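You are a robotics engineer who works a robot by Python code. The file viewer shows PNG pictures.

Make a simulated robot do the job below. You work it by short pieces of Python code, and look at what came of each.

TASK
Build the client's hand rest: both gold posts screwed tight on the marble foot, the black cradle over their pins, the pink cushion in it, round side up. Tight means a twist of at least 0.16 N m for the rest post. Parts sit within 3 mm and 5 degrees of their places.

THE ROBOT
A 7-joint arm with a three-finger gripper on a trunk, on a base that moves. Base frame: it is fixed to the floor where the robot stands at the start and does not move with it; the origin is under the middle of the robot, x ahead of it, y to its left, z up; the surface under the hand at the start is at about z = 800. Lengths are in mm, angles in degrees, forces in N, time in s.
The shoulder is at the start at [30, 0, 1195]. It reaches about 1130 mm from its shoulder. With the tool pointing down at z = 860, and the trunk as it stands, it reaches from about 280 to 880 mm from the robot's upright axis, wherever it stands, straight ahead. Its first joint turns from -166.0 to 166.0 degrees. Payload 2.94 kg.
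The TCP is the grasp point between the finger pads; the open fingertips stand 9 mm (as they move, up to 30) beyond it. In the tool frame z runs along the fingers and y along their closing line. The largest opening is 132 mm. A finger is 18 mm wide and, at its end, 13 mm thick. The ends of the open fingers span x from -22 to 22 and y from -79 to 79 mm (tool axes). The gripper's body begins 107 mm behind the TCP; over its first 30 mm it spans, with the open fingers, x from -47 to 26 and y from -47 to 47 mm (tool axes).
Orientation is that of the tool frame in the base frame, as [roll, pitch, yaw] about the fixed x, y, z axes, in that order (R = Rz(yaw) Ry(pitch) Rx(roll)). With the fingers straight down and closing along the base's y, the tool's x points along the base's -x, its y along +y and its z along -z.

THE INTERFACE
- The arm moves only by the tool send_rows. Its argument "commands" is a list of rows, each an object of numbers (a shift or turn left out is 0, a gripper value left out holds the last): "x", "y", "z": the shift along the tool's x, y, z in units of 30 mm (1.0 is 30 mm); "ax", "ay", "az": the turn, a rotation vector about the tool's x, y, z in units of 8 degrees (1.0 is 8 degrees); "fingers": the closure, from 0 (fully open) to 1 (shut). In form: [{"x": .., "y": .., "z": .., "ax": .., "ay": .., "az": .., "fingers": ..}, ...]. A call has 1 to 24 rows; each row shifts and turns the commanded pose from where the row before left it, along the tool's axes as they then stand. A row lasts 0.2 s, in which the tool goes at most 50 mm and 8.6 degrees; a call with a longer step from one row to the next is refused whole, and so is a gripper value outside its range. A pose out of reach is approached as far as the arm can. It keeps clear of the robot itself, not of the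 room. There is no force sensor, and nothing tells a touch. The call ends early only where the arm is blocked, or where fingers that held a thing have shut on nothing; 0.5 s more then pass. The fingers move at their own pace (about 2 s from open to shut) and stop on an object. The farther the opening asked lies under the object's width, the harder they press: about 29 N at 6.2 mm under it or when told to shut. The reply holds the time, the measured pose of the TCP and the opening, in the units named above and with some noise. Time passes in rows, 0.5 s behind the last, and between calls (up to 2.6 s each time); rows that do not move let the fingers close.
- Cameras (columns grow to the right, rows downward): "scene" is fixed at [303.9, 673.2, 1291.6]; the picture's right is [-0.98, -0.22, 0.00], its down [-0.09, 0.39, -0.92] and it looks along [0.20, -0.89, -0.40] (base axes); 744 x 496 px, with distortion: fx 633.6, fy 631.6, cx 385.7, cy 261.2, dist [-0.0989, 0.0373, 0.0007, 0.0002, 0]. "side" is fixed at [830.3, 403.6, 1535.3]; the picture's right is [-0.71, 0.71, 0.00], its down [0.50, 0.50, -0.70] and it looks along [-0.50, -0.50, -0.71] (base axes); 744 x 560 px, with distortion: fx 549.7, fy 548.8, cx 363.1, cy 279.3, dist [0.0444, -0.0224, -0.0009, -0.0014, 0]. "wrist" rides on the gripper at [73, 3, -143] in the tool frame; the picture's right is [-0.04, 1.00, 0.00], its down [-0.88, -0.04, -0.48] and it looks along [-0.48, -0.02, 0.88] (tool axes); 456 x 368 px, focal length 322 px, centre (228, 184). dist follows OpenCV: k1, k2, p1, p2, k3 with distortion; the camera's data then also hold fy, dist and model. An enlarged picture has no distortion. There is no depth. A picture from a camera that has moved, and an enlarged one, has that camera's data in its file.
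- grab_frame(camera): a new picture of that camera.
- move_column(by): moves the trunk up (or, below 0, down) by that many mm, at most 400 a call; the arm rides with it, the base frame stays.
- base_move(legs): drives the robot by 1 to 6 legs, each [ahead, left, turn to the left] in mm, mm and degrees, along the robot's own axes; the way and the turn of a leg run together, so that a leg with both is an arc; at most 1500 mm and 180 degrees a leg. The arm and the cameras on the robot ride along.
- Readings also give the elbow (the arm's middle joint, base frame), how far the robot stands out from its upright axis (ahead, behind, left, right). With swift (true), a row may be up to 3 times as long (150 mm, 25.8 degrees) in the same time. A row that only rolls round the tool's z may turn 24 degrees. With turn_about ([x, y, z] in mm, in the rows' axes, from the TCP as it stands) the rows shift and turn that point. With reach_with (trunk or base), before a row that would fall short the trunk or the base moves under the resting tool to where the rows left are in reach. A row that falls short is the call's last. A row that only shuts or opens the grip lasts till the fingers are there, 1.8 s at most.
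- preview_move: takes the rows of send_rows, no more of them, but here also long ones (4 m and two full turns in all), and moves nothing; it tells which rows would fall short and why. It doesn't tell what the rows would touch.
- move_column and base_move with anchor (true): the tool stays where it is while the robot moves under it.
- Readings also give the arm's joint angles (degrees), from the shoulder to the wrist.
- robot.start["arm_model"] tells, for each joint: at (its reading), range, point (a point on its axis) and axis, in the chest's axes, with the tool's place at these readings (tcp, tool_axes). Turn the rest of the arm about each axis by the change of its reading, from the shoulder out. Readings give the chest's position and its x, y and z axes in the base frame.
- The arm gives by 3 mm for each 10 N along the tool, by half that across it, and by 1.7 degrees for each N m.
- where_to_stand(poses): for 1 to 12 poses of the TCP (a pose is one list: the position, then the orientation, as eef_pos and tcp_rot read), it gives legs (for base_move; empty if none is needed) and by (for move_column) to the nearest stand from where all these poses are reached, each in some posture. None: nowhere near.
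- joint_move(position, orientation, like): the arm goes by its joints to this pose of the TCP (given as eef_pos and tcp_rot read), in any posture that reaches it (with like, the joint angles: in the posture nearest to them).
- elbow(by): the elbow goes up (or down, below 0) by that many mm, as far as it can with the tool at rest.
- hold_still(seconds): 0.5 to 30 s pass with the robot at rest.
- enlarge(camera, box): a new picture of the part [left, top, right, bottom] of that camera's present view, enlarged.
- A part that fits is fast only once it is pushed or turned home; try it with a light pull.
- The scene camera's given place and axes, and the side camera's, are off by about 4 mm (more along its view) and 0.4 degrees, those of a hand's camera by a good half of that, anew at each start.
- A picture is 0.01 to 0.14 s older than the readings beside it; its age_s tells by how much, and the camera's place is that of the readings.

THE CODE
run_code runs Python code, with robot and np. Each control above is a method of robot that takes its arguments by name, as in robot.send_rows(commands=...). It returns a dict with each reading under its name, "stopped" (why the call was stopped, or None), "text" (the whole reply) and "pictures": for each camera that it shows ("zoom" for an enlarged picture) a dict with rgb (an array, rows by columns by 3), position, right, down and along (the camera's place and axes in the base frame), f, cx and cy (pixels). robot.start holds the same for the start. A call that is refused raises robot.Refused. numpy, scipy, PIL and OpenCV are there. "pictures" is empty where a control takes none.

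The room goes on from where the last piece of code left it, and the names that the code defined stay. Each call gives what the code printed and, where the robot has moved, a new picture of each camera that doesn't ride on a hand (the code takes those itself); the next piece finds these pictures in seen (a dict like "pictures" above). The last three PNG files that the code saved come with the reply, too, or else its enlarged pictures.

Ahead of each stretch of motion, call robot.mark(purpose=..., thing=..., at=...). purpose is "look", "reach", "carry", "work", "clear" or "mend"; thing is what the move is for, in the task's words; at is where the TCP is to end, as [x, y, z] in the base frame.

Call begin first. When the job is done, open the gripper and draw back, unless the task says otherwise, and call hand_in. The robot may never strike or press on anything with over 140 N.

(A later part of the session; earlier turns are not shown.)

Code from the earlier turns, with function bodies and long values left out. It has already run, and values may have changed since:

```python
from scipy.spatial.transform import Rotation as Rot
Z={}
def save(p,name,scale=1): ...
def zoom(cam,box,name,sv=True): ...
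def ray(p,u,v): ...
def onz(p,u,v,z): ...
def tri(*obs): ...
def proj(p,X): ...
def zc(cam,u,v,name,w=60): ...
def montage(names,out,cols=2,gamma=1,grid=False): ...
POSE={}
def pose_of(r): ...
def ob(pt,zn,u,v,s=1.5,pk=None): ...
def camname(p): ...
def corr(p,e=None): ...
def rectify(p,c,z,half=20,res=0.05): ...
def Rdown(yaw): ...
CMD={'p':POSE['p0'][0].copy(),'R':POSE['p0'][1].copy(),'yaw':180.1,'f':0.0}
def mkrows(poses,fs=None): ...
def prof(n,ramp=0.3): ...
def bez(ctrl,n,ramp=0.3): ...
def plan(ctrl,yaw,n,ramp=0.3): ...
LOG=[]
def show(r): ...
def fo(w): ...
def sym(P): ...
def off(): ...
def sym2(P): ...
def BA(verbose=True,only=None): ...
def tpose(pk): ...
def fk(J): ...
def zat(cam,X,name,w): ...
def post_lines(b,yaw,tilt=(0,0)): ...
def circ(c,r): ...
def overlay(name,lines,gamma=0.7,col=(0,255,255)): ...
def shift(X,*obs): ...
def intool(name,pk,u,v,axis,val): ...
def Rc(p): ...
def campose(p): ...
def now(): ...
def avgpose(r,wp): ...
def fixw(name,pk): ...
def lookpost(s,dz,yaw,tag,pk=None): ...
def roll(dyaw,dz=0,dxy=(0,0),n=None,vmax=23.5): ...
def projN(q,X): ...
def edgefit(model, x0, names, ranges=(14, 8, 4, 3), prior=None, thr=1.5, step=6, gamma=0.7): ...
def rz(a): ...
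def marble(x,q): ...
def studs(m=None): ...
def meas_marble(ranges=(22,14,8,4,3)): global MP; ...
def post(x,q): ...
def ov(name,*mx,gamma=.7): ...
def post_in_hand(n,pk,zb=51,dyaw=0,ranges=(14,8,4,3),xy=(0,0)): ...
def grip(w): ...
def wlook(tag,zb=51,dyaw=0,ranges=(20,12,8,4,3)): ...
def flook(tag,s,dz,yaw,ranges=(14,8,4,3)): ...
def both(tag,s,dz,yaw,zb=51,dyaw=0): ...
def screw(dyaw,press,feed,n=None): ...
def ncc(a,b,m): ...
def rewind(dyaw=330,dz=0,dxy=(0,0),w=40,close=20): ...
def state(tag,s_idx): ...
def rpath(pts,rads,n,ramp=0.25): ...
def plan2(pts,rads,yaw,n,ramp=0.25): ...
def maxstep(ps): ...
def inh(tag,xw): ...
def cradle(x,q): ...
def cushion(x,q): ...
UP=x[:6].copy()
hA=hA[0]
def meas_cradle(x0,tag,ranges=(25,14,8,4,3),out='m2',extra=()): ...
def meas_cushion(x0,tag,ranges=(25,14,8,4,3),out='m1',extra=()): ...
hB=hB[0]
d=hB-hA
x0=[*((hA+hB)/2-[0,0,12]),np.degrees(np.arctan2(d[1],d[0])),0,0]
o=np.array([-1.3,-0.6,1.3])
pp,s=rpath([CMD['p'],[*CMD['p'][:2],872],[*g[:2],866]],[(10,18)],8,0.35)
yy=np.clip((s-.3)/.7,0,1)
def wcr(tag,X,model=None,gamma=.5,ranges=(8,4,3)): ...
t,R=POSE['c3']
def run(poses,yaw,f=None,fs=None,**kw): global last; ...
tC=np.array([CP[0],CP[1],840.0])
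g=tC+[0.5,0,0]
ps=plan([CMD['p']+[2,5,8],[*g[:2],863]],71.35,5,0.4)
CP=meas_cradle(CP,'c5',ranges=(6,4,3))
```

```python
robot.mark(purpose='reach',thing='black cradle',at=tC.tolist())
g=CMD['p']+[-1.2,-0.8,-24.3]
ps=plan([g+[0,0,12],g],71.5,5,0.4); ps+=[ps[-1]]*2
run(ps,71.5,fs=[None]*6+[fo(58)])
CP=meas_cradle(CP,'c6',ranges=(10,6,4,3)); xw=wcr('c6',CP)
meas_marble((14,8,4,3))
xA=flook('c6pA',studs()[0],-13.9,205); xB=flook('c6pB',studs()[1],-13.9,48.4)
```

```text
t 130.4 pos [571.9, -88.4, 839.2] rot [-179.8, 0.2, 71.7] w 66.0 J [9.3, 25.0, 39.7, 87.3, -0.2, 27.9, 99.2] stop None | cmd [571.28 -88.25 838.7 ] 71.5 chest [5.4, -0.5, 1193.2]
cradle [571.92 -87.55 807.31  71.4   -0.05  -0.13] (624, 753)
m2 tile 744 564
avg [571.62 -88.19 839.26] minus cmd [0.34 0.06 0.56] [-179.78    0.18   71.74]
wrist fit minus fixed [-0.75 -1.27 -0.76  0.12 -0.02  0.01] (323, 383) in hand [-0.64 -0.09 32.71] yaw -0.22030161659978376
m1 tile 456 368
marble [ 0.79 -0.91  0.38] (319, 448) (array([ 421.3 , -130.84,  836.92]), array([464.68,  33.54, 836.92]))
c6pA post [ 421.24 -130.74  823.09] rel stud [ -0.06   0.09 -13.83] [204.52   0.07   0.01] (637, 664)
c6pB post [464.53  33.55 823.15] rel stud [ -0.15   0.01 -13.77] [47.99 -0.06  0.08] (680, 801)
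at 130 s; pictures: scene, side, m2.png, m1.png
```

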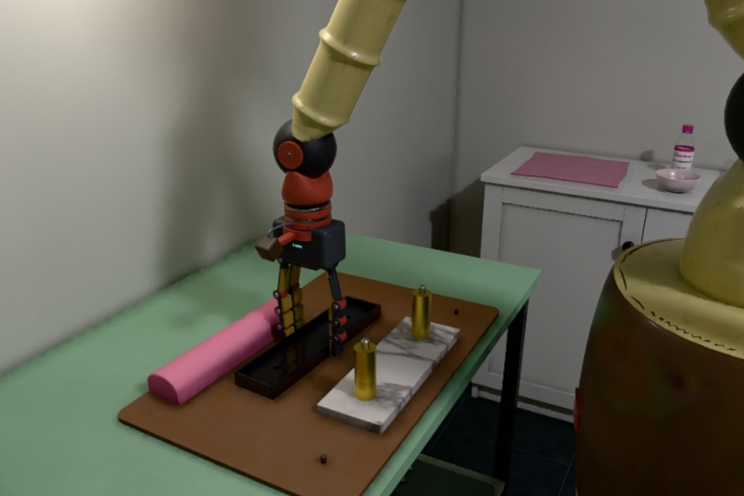

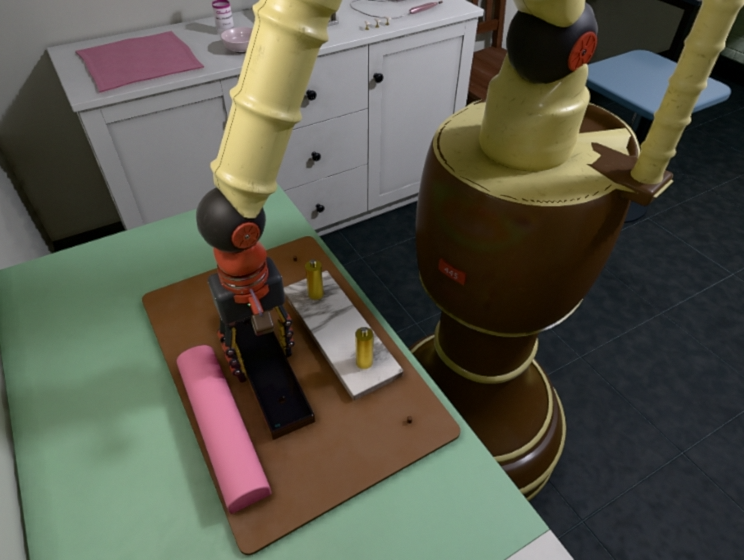

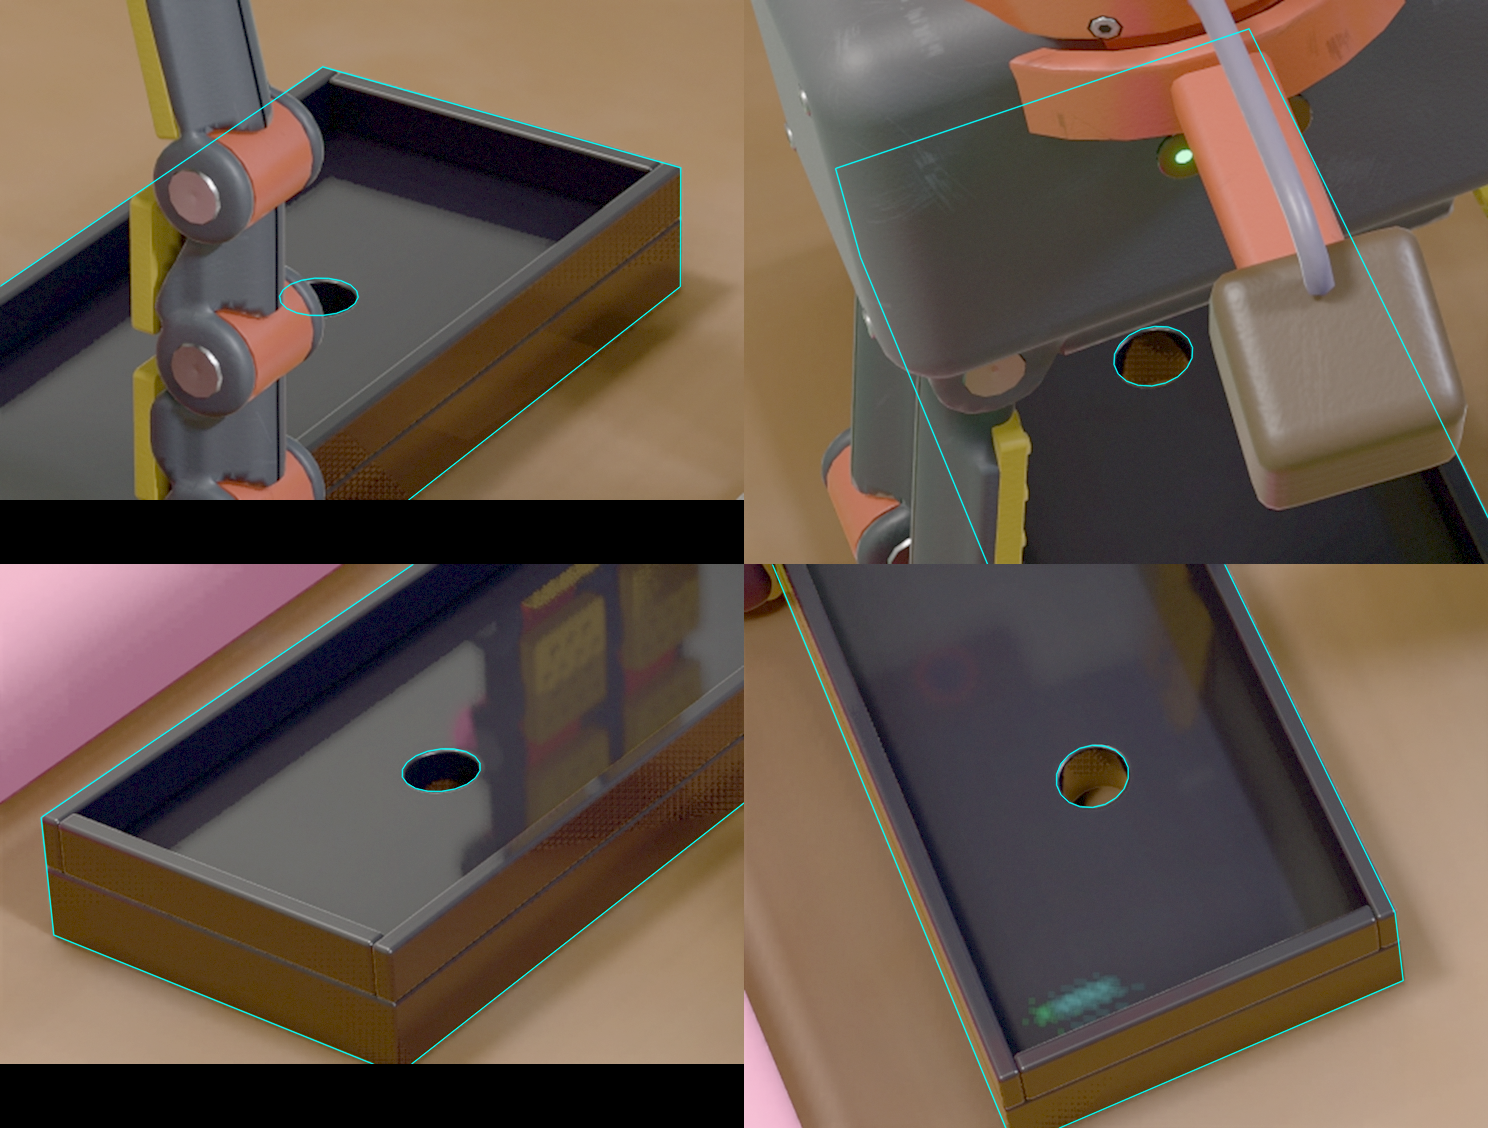

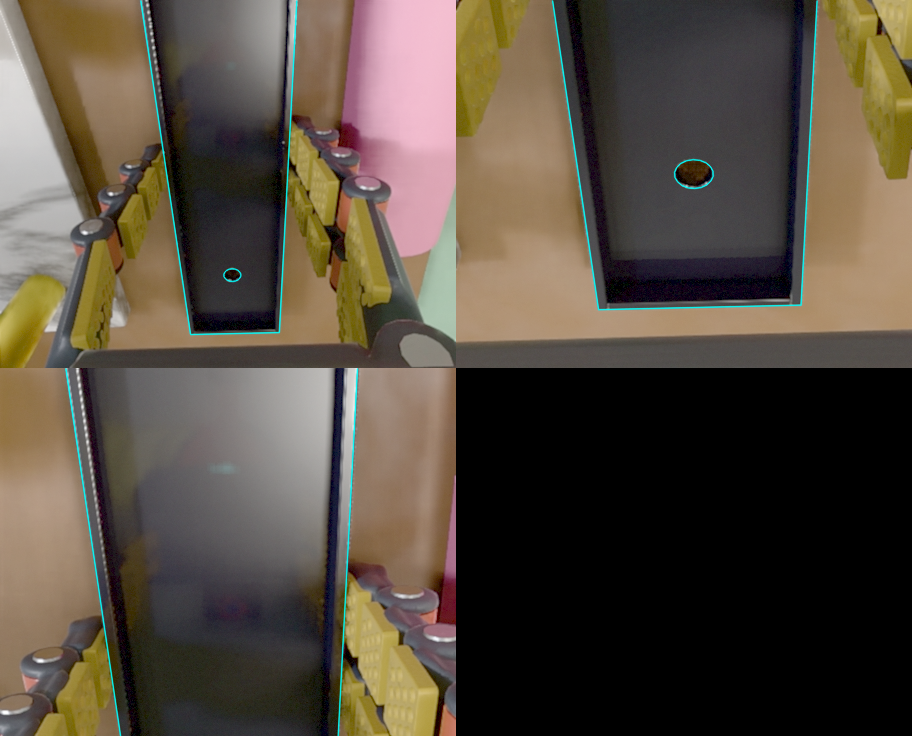

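```python
def topof(x,h=75): return x[:3]+h*Rot.from_rotvec(np.radians([x[4],x[5],0])).as_matrix()[:,2]
pA,pB=topof(xA),topof(xB); PC=(pA+pB)/2; PY=np.degrees(np.arctan2(*(pB-pA)[1::-1])); ZT=(xA[2]+xB[2])/2+70; print(PC,PY,ZT,np.linalg.norm(pB-pA))
goal=np.array([PC[0],PC[1],ZT+16]); g=CMD['p']+goal-CP[:3]; y=CMD['yaw']+PY-CP[3]
robot.mark(purpose='carry',thing='black cradle',at=(g-[0,0,16]).tolist())
ps=plan2([CMD['p']+[-10,3,122],g+[0,0,16],g],[(70,65),(50,14)],y,15,0.33); print(maxstep(ps),np.array([p for p,_ in ps]).round(0).tolist())
run(ps,y)
CP=meas_cradle([*goal,PY,0,0],'c7',ranges=(14,8,4,3)); xw=wcr('c7',CP); print(CP[:3]-goal,CP[3]-PY)
meas_marble((14,8,4,3))
```

```text
[442.94 -48.6  898.12] 75.22514907044369 893.1156935943377 170.08685611492317
(np.float64(20.135168740678584), np.float64(0.335024)) [[571.0, -88.0, 842.0], [570.0, -88.0, 851.0], [569.0, -88.0, 865.0], [568.0, -87.0, 883.0], [565.0, -86.0, 903.0], [560.0, -85.0, 923.0], [550.0, -82.0, 940.0], [535.0, -77.0, 952.0], [516.0, -72.0, 958.0], [497.0, -66.0, 958.0], [478.0, -60.0, 957.0], [461.0, -55.0, 955.0], [448.0, -51.0, 951.0], [442.0, -49.0, 944.0], [442.0, -49.0, 941.0]]
t 133.7 pos [442.6, -49.5, 939.8] rot [-179.5, 0.0, 75.0] w 66.0 J [7.0, 0.7, 41.5, 110.1, 0.2, 27.9, 97.7] stop None | cmd [442.3  -49.31 940.5 ] 75.33 chest [4.3, 0.5, 1193.4]
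cradle [441.45 -48.95 908.21  74.8    0.19   0.02] (628, 787)
m2 tile 744 564
avg [441.72 -49.76 940.09] minus cmd [-0.58 -0.45 -0.41] [-179.53    0.02   75.05]
wrist fit minus fixed [-0.2  -1.38 -0.3  -0.01  0.26  0.01] (322, 366) in hand [-0.66 -0.04 32.18] yaw -0.2587802441607039
m1 tile 456 368
[-1.49 -0.34 -0.9 ] -0.4265364438783621
marble [ 0.84 -0.94  0.42] (268, 389) (array([ 421.41, -130.88,  836.92]), array([464.68,  33.52, 836.92]))
at 134 s; pictures: scene, side, m2.png, m1.png
```

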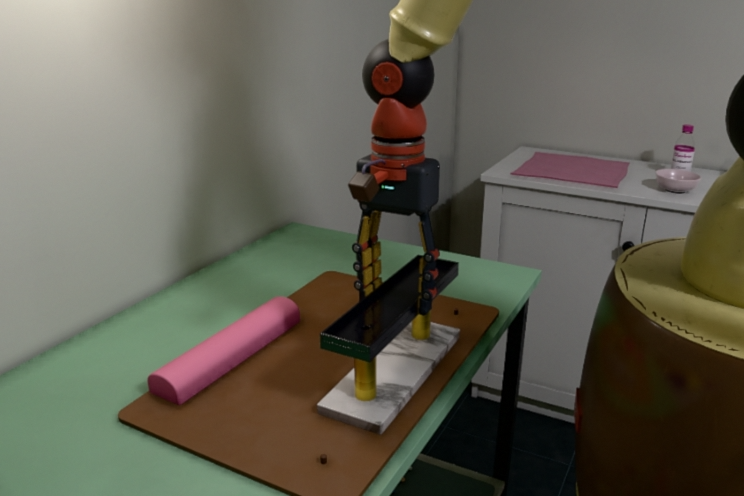

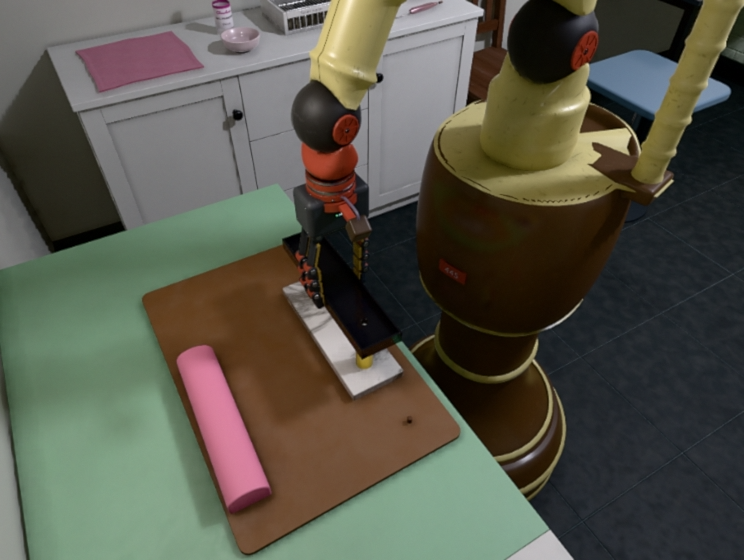

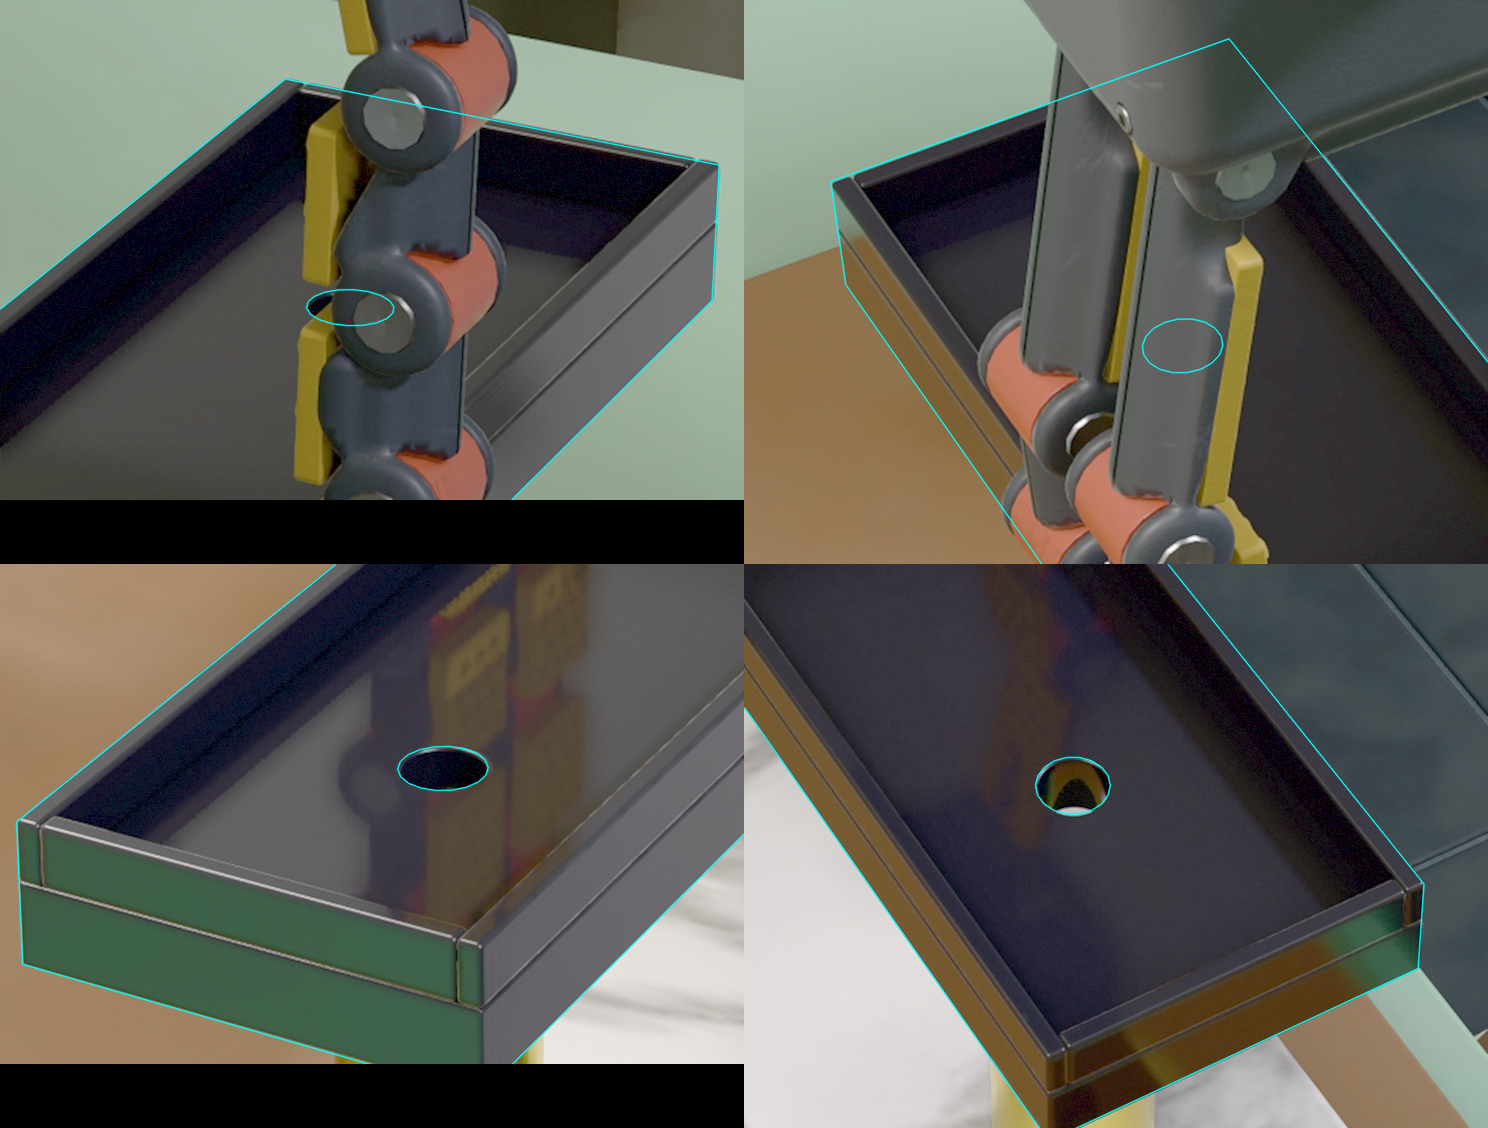

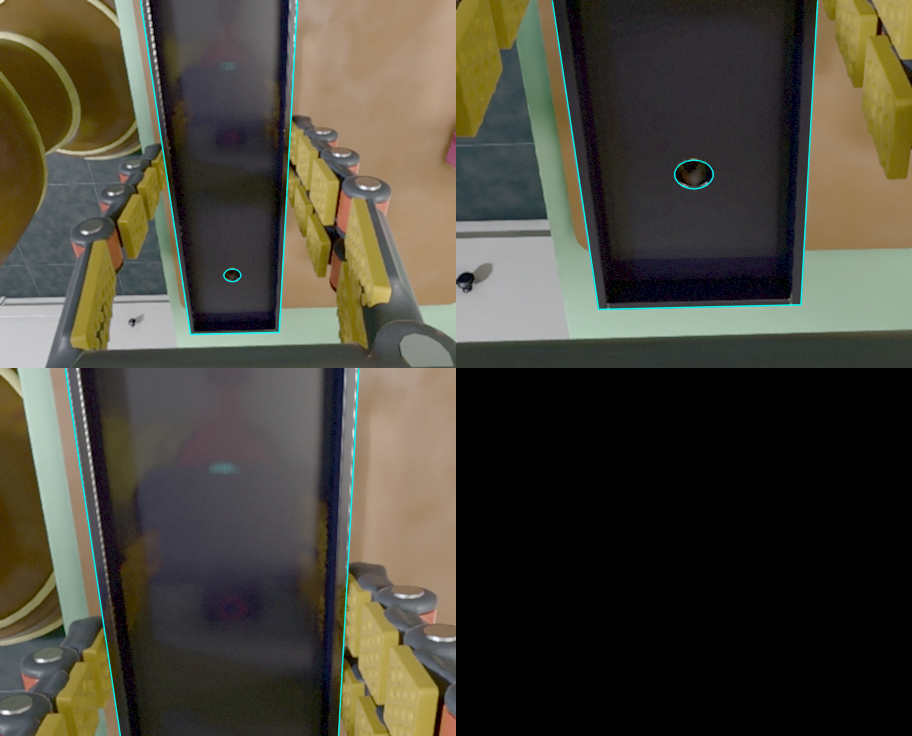

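```python
p=CMD['p']+[1.5,0.35,0]; y=CMD['yaw']+.43
run([(p+[0,0,-dz],Rdown(y)) for dz in (1.2,2.5,3.3)],y)
CP=meas_cradle([PC[0],PC[1],CP[2]-3,PY,0,0],'c8',ranges=(10,6,4,3)); e=np.r_[PC[:2]-CP[:2],0]; ey=PY-CP[3]; print(e,ey)
if np.linalg.norm(e)<1.5 and abs(ey)<.6:
    p=CMD['p']+e; y=CMD['yaw']+ey; D=CP[2]-ZT+1.5
    run([(p+[0,0,-D*k],Rdown(y)) for k in (.04,.14,.3,.5,.7,.88,1)],y)
    CP=meas_cradle([PC[0],PC[1],ZT,PY,0,0],'c9',ranges=(10,6,4,3)); xw=wcr('c9',CP); meas_marble((14,8,4,3))
```

```text
t 134.7 pos [445.1, -48.3, 936.8] rot [-180.0, -0.2, 75.6] w 66.0 J [6.9, 1.0, 41.7, 110.0, 0.5, 27.2, 97.1] stop None | cmd [443.8  -48.96 937.2 ] 75.76 chest [4.2, 0.5, 1193.4]
cradle [443.68 -47.97 905.26  75.28   0.3   -0.35] (714, 822)
m2 tile 744 564
[-0.74 -0.64  0.  ] -0.05848906174155388
t 136.2 pos [442.7, -50.3, 925.0] rot [-180.0, 0.2, 75.5] w 66.0 J [7.1, 2.0, 42.5, 109.5, 0.0, 25.9, 97.4] stop None | cmd [443.06 -49.59 923.56] 75.7 chest [4.8, 1.0, 1192.5]
cradle [442.94 -49.11 893.65  75.21   0.16  -0.22] (624, 737)
m2 tile 744 564
avg [442.6  -49.85 926.04] minus cmd [-0.46 -0.26  2.48] [-179.88    0.12   75.48]
wrist fit minus fixed [-0.62 -1.32  0.13  0.03  0.03  0.  ] (326, 357) in hand [-0.57 -0.07 32.25] yaw -0.23978854995466747
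m1 tile 456 368
marble [ 0.84 -0.95  0.42] (278, 400) (array([ 421.39, -130.89,  836.92]), array([464.68,  33.51, 836.92]))
at 136 s; pictures: scene, side, m2.png, m1.png
```

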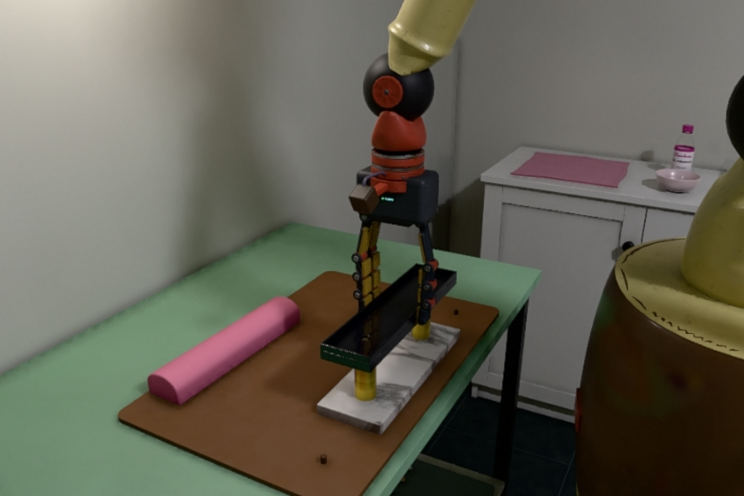

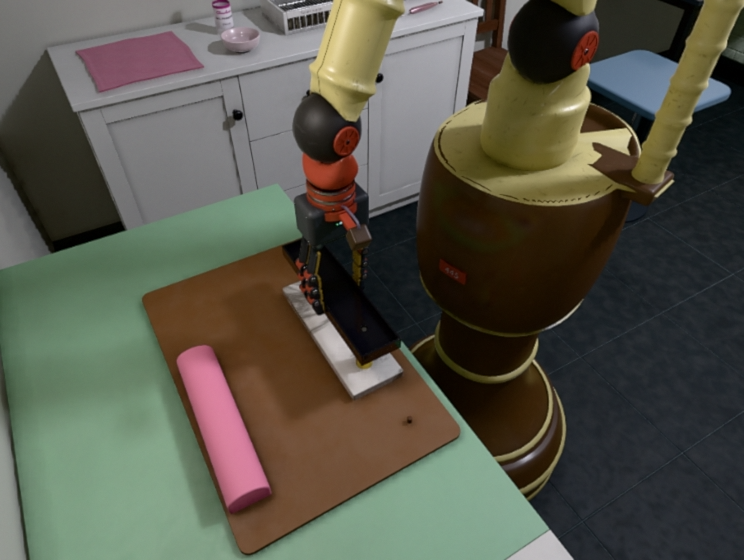

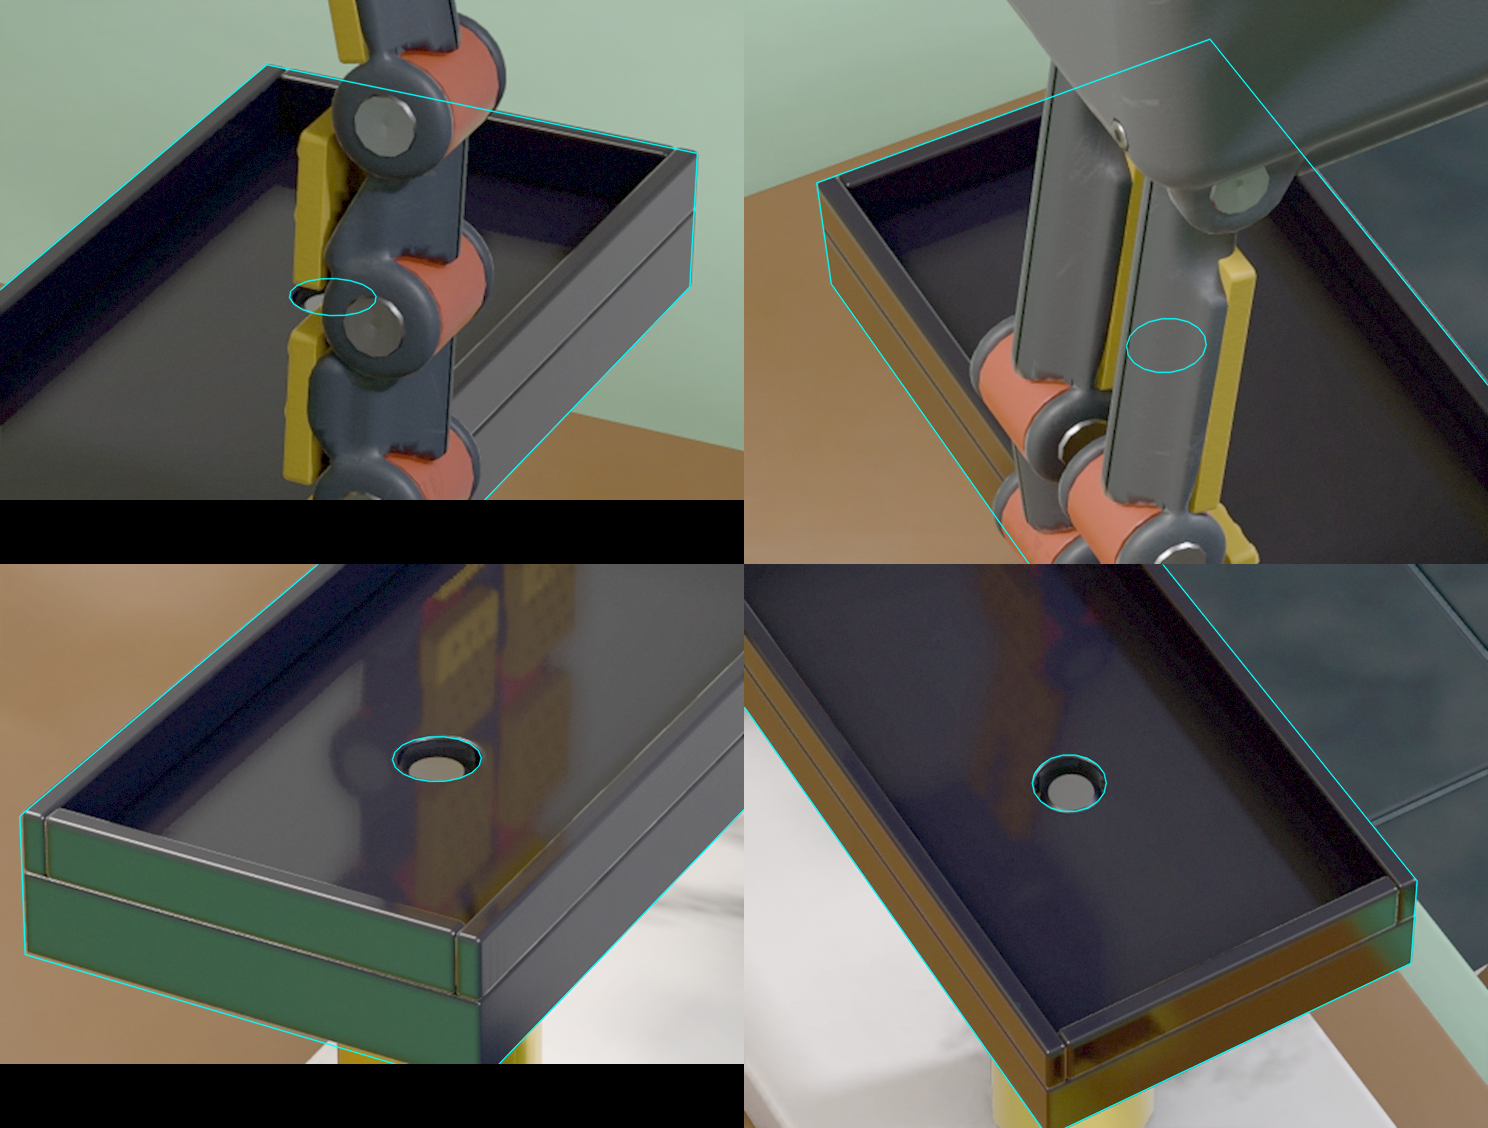

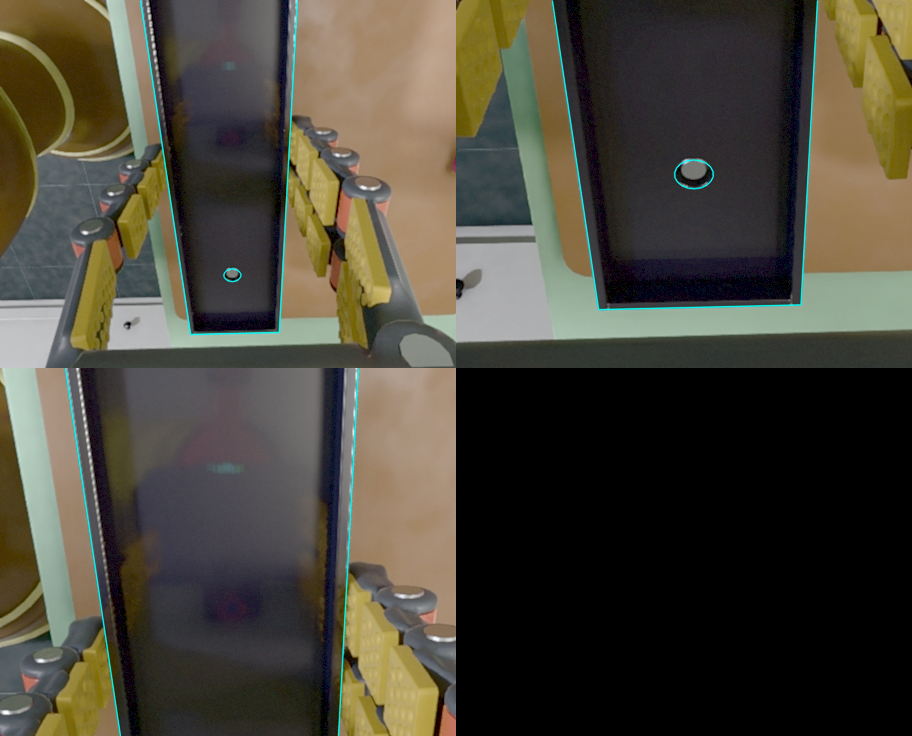

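```python
robot.mark(purpose='work',thing='black cradle',at=[PC[0],PC[1],925])
p=CMD['p']+[0,0.3,0]
run([(p+[0,0,-dz],CMD['R']) for dz in (1.5,3)],CMD['yaw'])
CP=meas_cradle(CP,'c10',ranges=(8,4,3)); xw=wcr('c10',CP); U1=meas_cushion(UP,'u3',out='m3')
```

```text
t 136.8 pos [442.7, -50.3, 924.8] rot [-180.0, 0.2, 75.5] w 66.0 J [6.9, 2.2, 42.5, 109.4, -0.1, 25.9, 97.8] stop None | cmd [443.06 -49.29 920.56] 75.7 chest [4.4, 0.2, 1193.3]
cradle [442.87 -49.26 893.25  75.24  -0.06  -0.23] (643, 805)
m2 tile 744 564
avg [442.63 -49.85 925.82] minus cmd [-0.42 -0.56  5.26] [-179.87    0.15   75.47]
wrist fit minus fixed [-0.5  -1.1   0.35 -0.    0.15  0.01] (326, 365) in hand [-0.48 -0.06 32.22] yaw -0.238745346229706
m1 tile 456 368
cushion [684.43 -41.05 809.16  72.8    0.07  -0.01] (670, 727)
m3 tile 744 564
at 137 s; pictures: scene, side, m2.png, m1.png, m3.png
```

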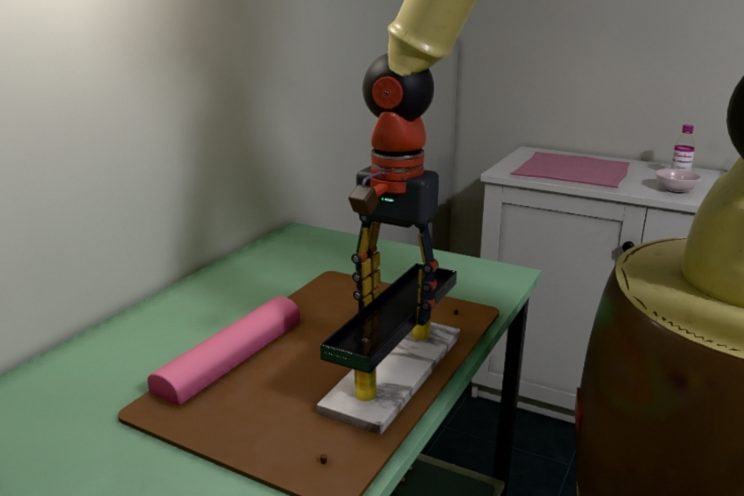

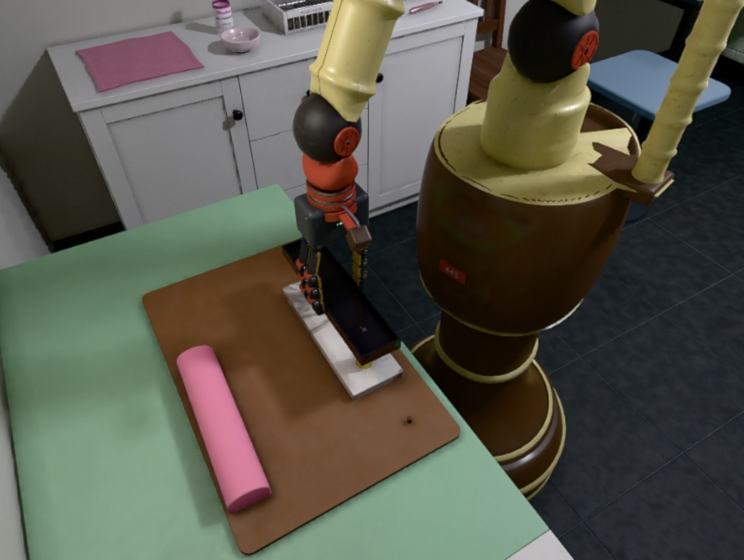

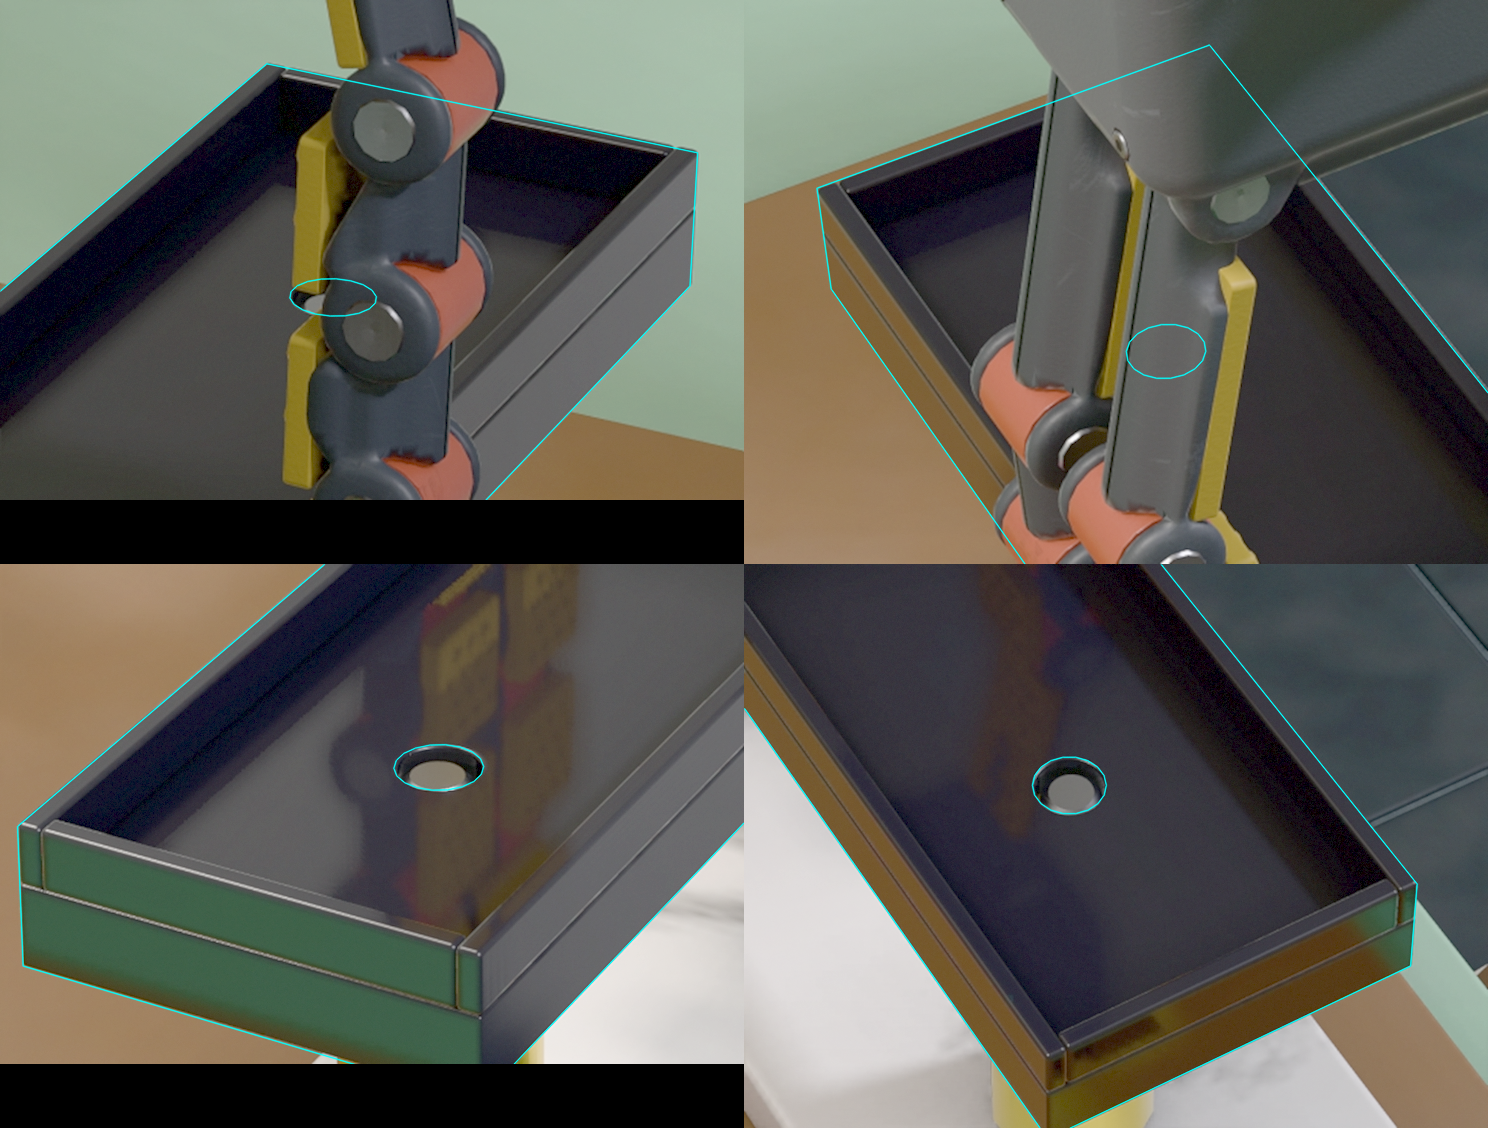

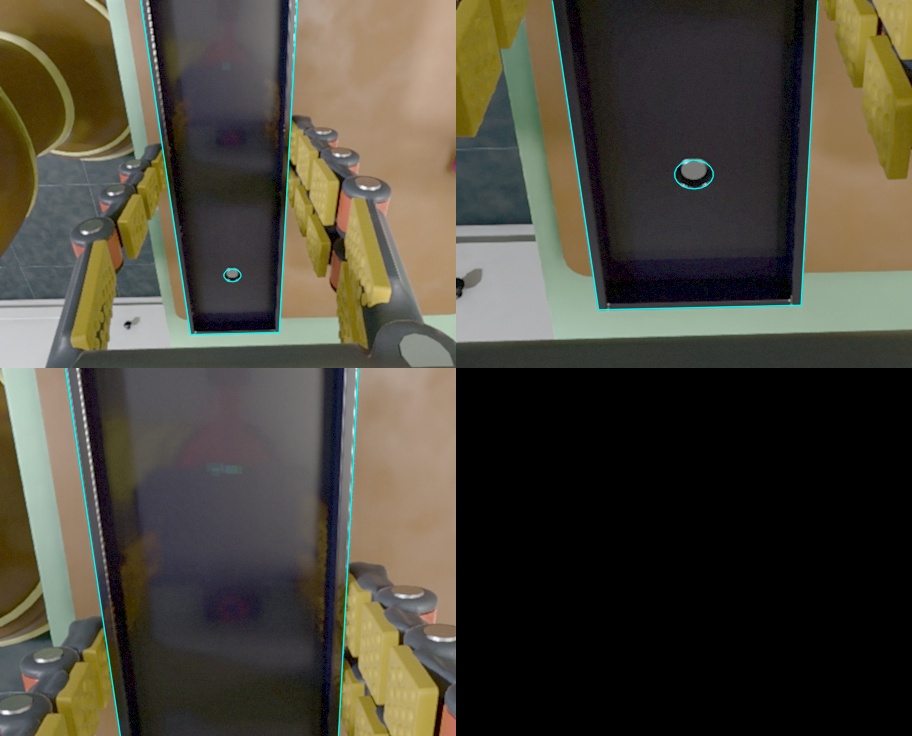

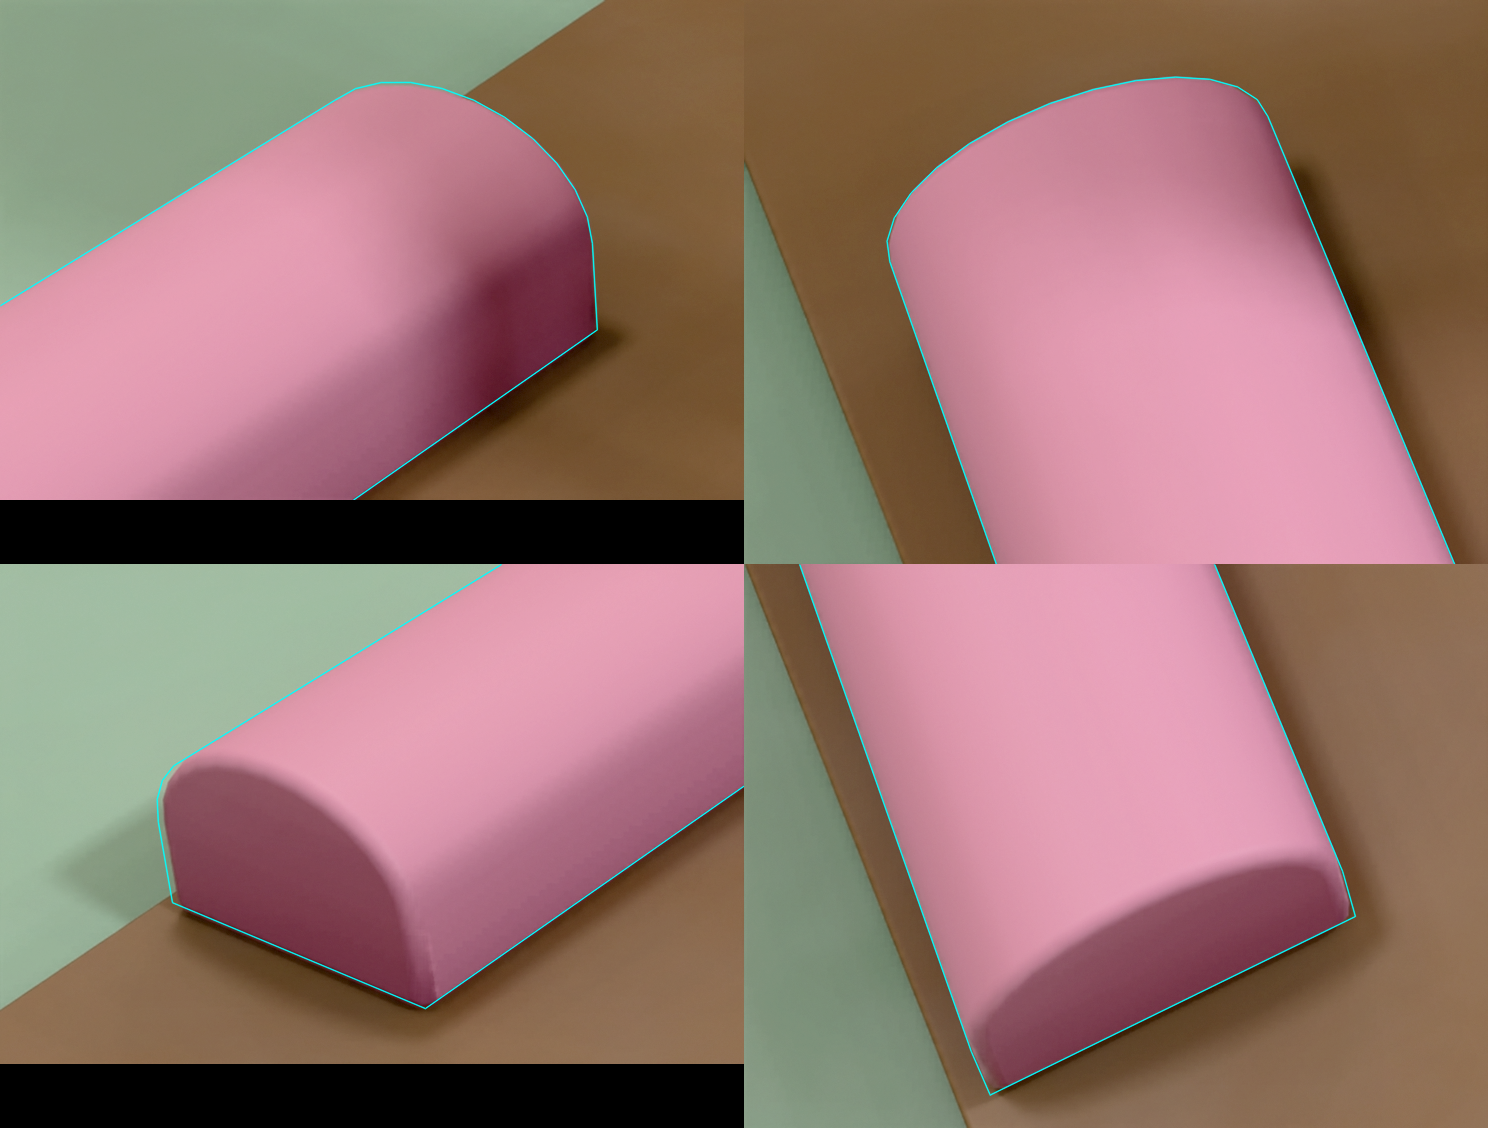

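```python
t,R=POSE['c10']; zat('scene',t+R@[0,-36,25],'tip_sc',50); zat('side',t+R@[0,36,25],'tip_sd',50)
L=[np.array([t+R@[9,-33,z] for z in (28,30)]+[t+R@[9,-46,30],t+R@[-9,-46,30]]),np.array([t+R@[22,33,z] for z in (28,30)]+[t+R@[22,46,30],t+R@[-22,46,30]])]
montage([overlay('tip_sc',L,.5),overlay('tip_sd',L,.5)],'m3')
robot.mark(purpose='clear',thing='black cradle',at=[PC[0],PC[1],960])
p=CMD['p']+[0,0,3.5]
run([(p,CMD['R'])]*2,CMD['yaw'],fs=[None,fo(82)])
tU=np.array([U1[0],U1[1],848.0])
robot.mark(purpose='reach',thing='pink cushion',at=tU.tolist())
g=np.array([U1[0],U1[1],882])
ps=plan2([[*CMD['p'][:2],968],[*g[:2],950],g],[(28,40),(120,55)],U1[3]+.2,15,0.3); print(maxstep(ps),np.array([p for p,_ in ps]).round(0).tolist())
run(ps,U1[3]+.2)
U1=meas_cushion(U1,'u4',out='m2'); xw=wcr('u4',U1,cushion,.7,(10,6,4,3))
```

```text
m3 tile 744 564
t 137.9 pos [443.4, -47.7, 923.8] rot [-179.9, 0.3, 75.5] w 81.5 J [6.7, 2.2, 42.5, 109.4, -0.2, 25.9, 98.0] stop None | cmd [443.06 -49.29 924.06] 75.7 chest [4.2, 0.4, 1194.7]
(np.float64(26.697185409486526), np.float64(0.229872)) [[443.0, -49.0, 929.0], [443.0, -49.0, 942.0], [452.0, -49.0, 960.0], [476.0, -48.0, 965.0], [503.0, -47.0, 964.0], [529.0, -46.0, 962.0], [556.0, -45.0, 960.0], [582.0, -45.0, 957.0], [609.0, -44.0, 953.0], [635.0, -43.0, 947.0], [659.0, -42.0, 936.0], [677.0, -41.0, 919.0], [684.0, -41.0, 900.0], [684.0, -41.0, 887.0], [684.0, -41.0, 882.0]]
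t 141.3 pos [685.9, -40.6, 880.4] rot [-179.8, 0.0, 72.9] w 81.5 J [3.7, 34.3, 31.0, 73.2, 0.2, 41.3, 103.3] stop None | cmd [684.43 -41.05 882.  ] 73.0 chest [7.2, 0.4, 1193.5]
cushion [684.42 -41.03 809.17  72.8    0.08   0.05] (567, 610)
m2 tile 744 564
avg [686.05 -40.67 881.56] minus cmd [ 1.62  0.38 -0.44] [-179.81   -0.07   72.92]
wrist fit minus fixed [ 0.15  0.48  0.98 -0.01  0.01 -0.01] (321, 322) in hand [-0.41 -1.21 71.42] yaw -0.12535715964239103
m1 tile 456 368
at 141 s; pictures: scene, side, m3.png, m2.png, m1.png
```

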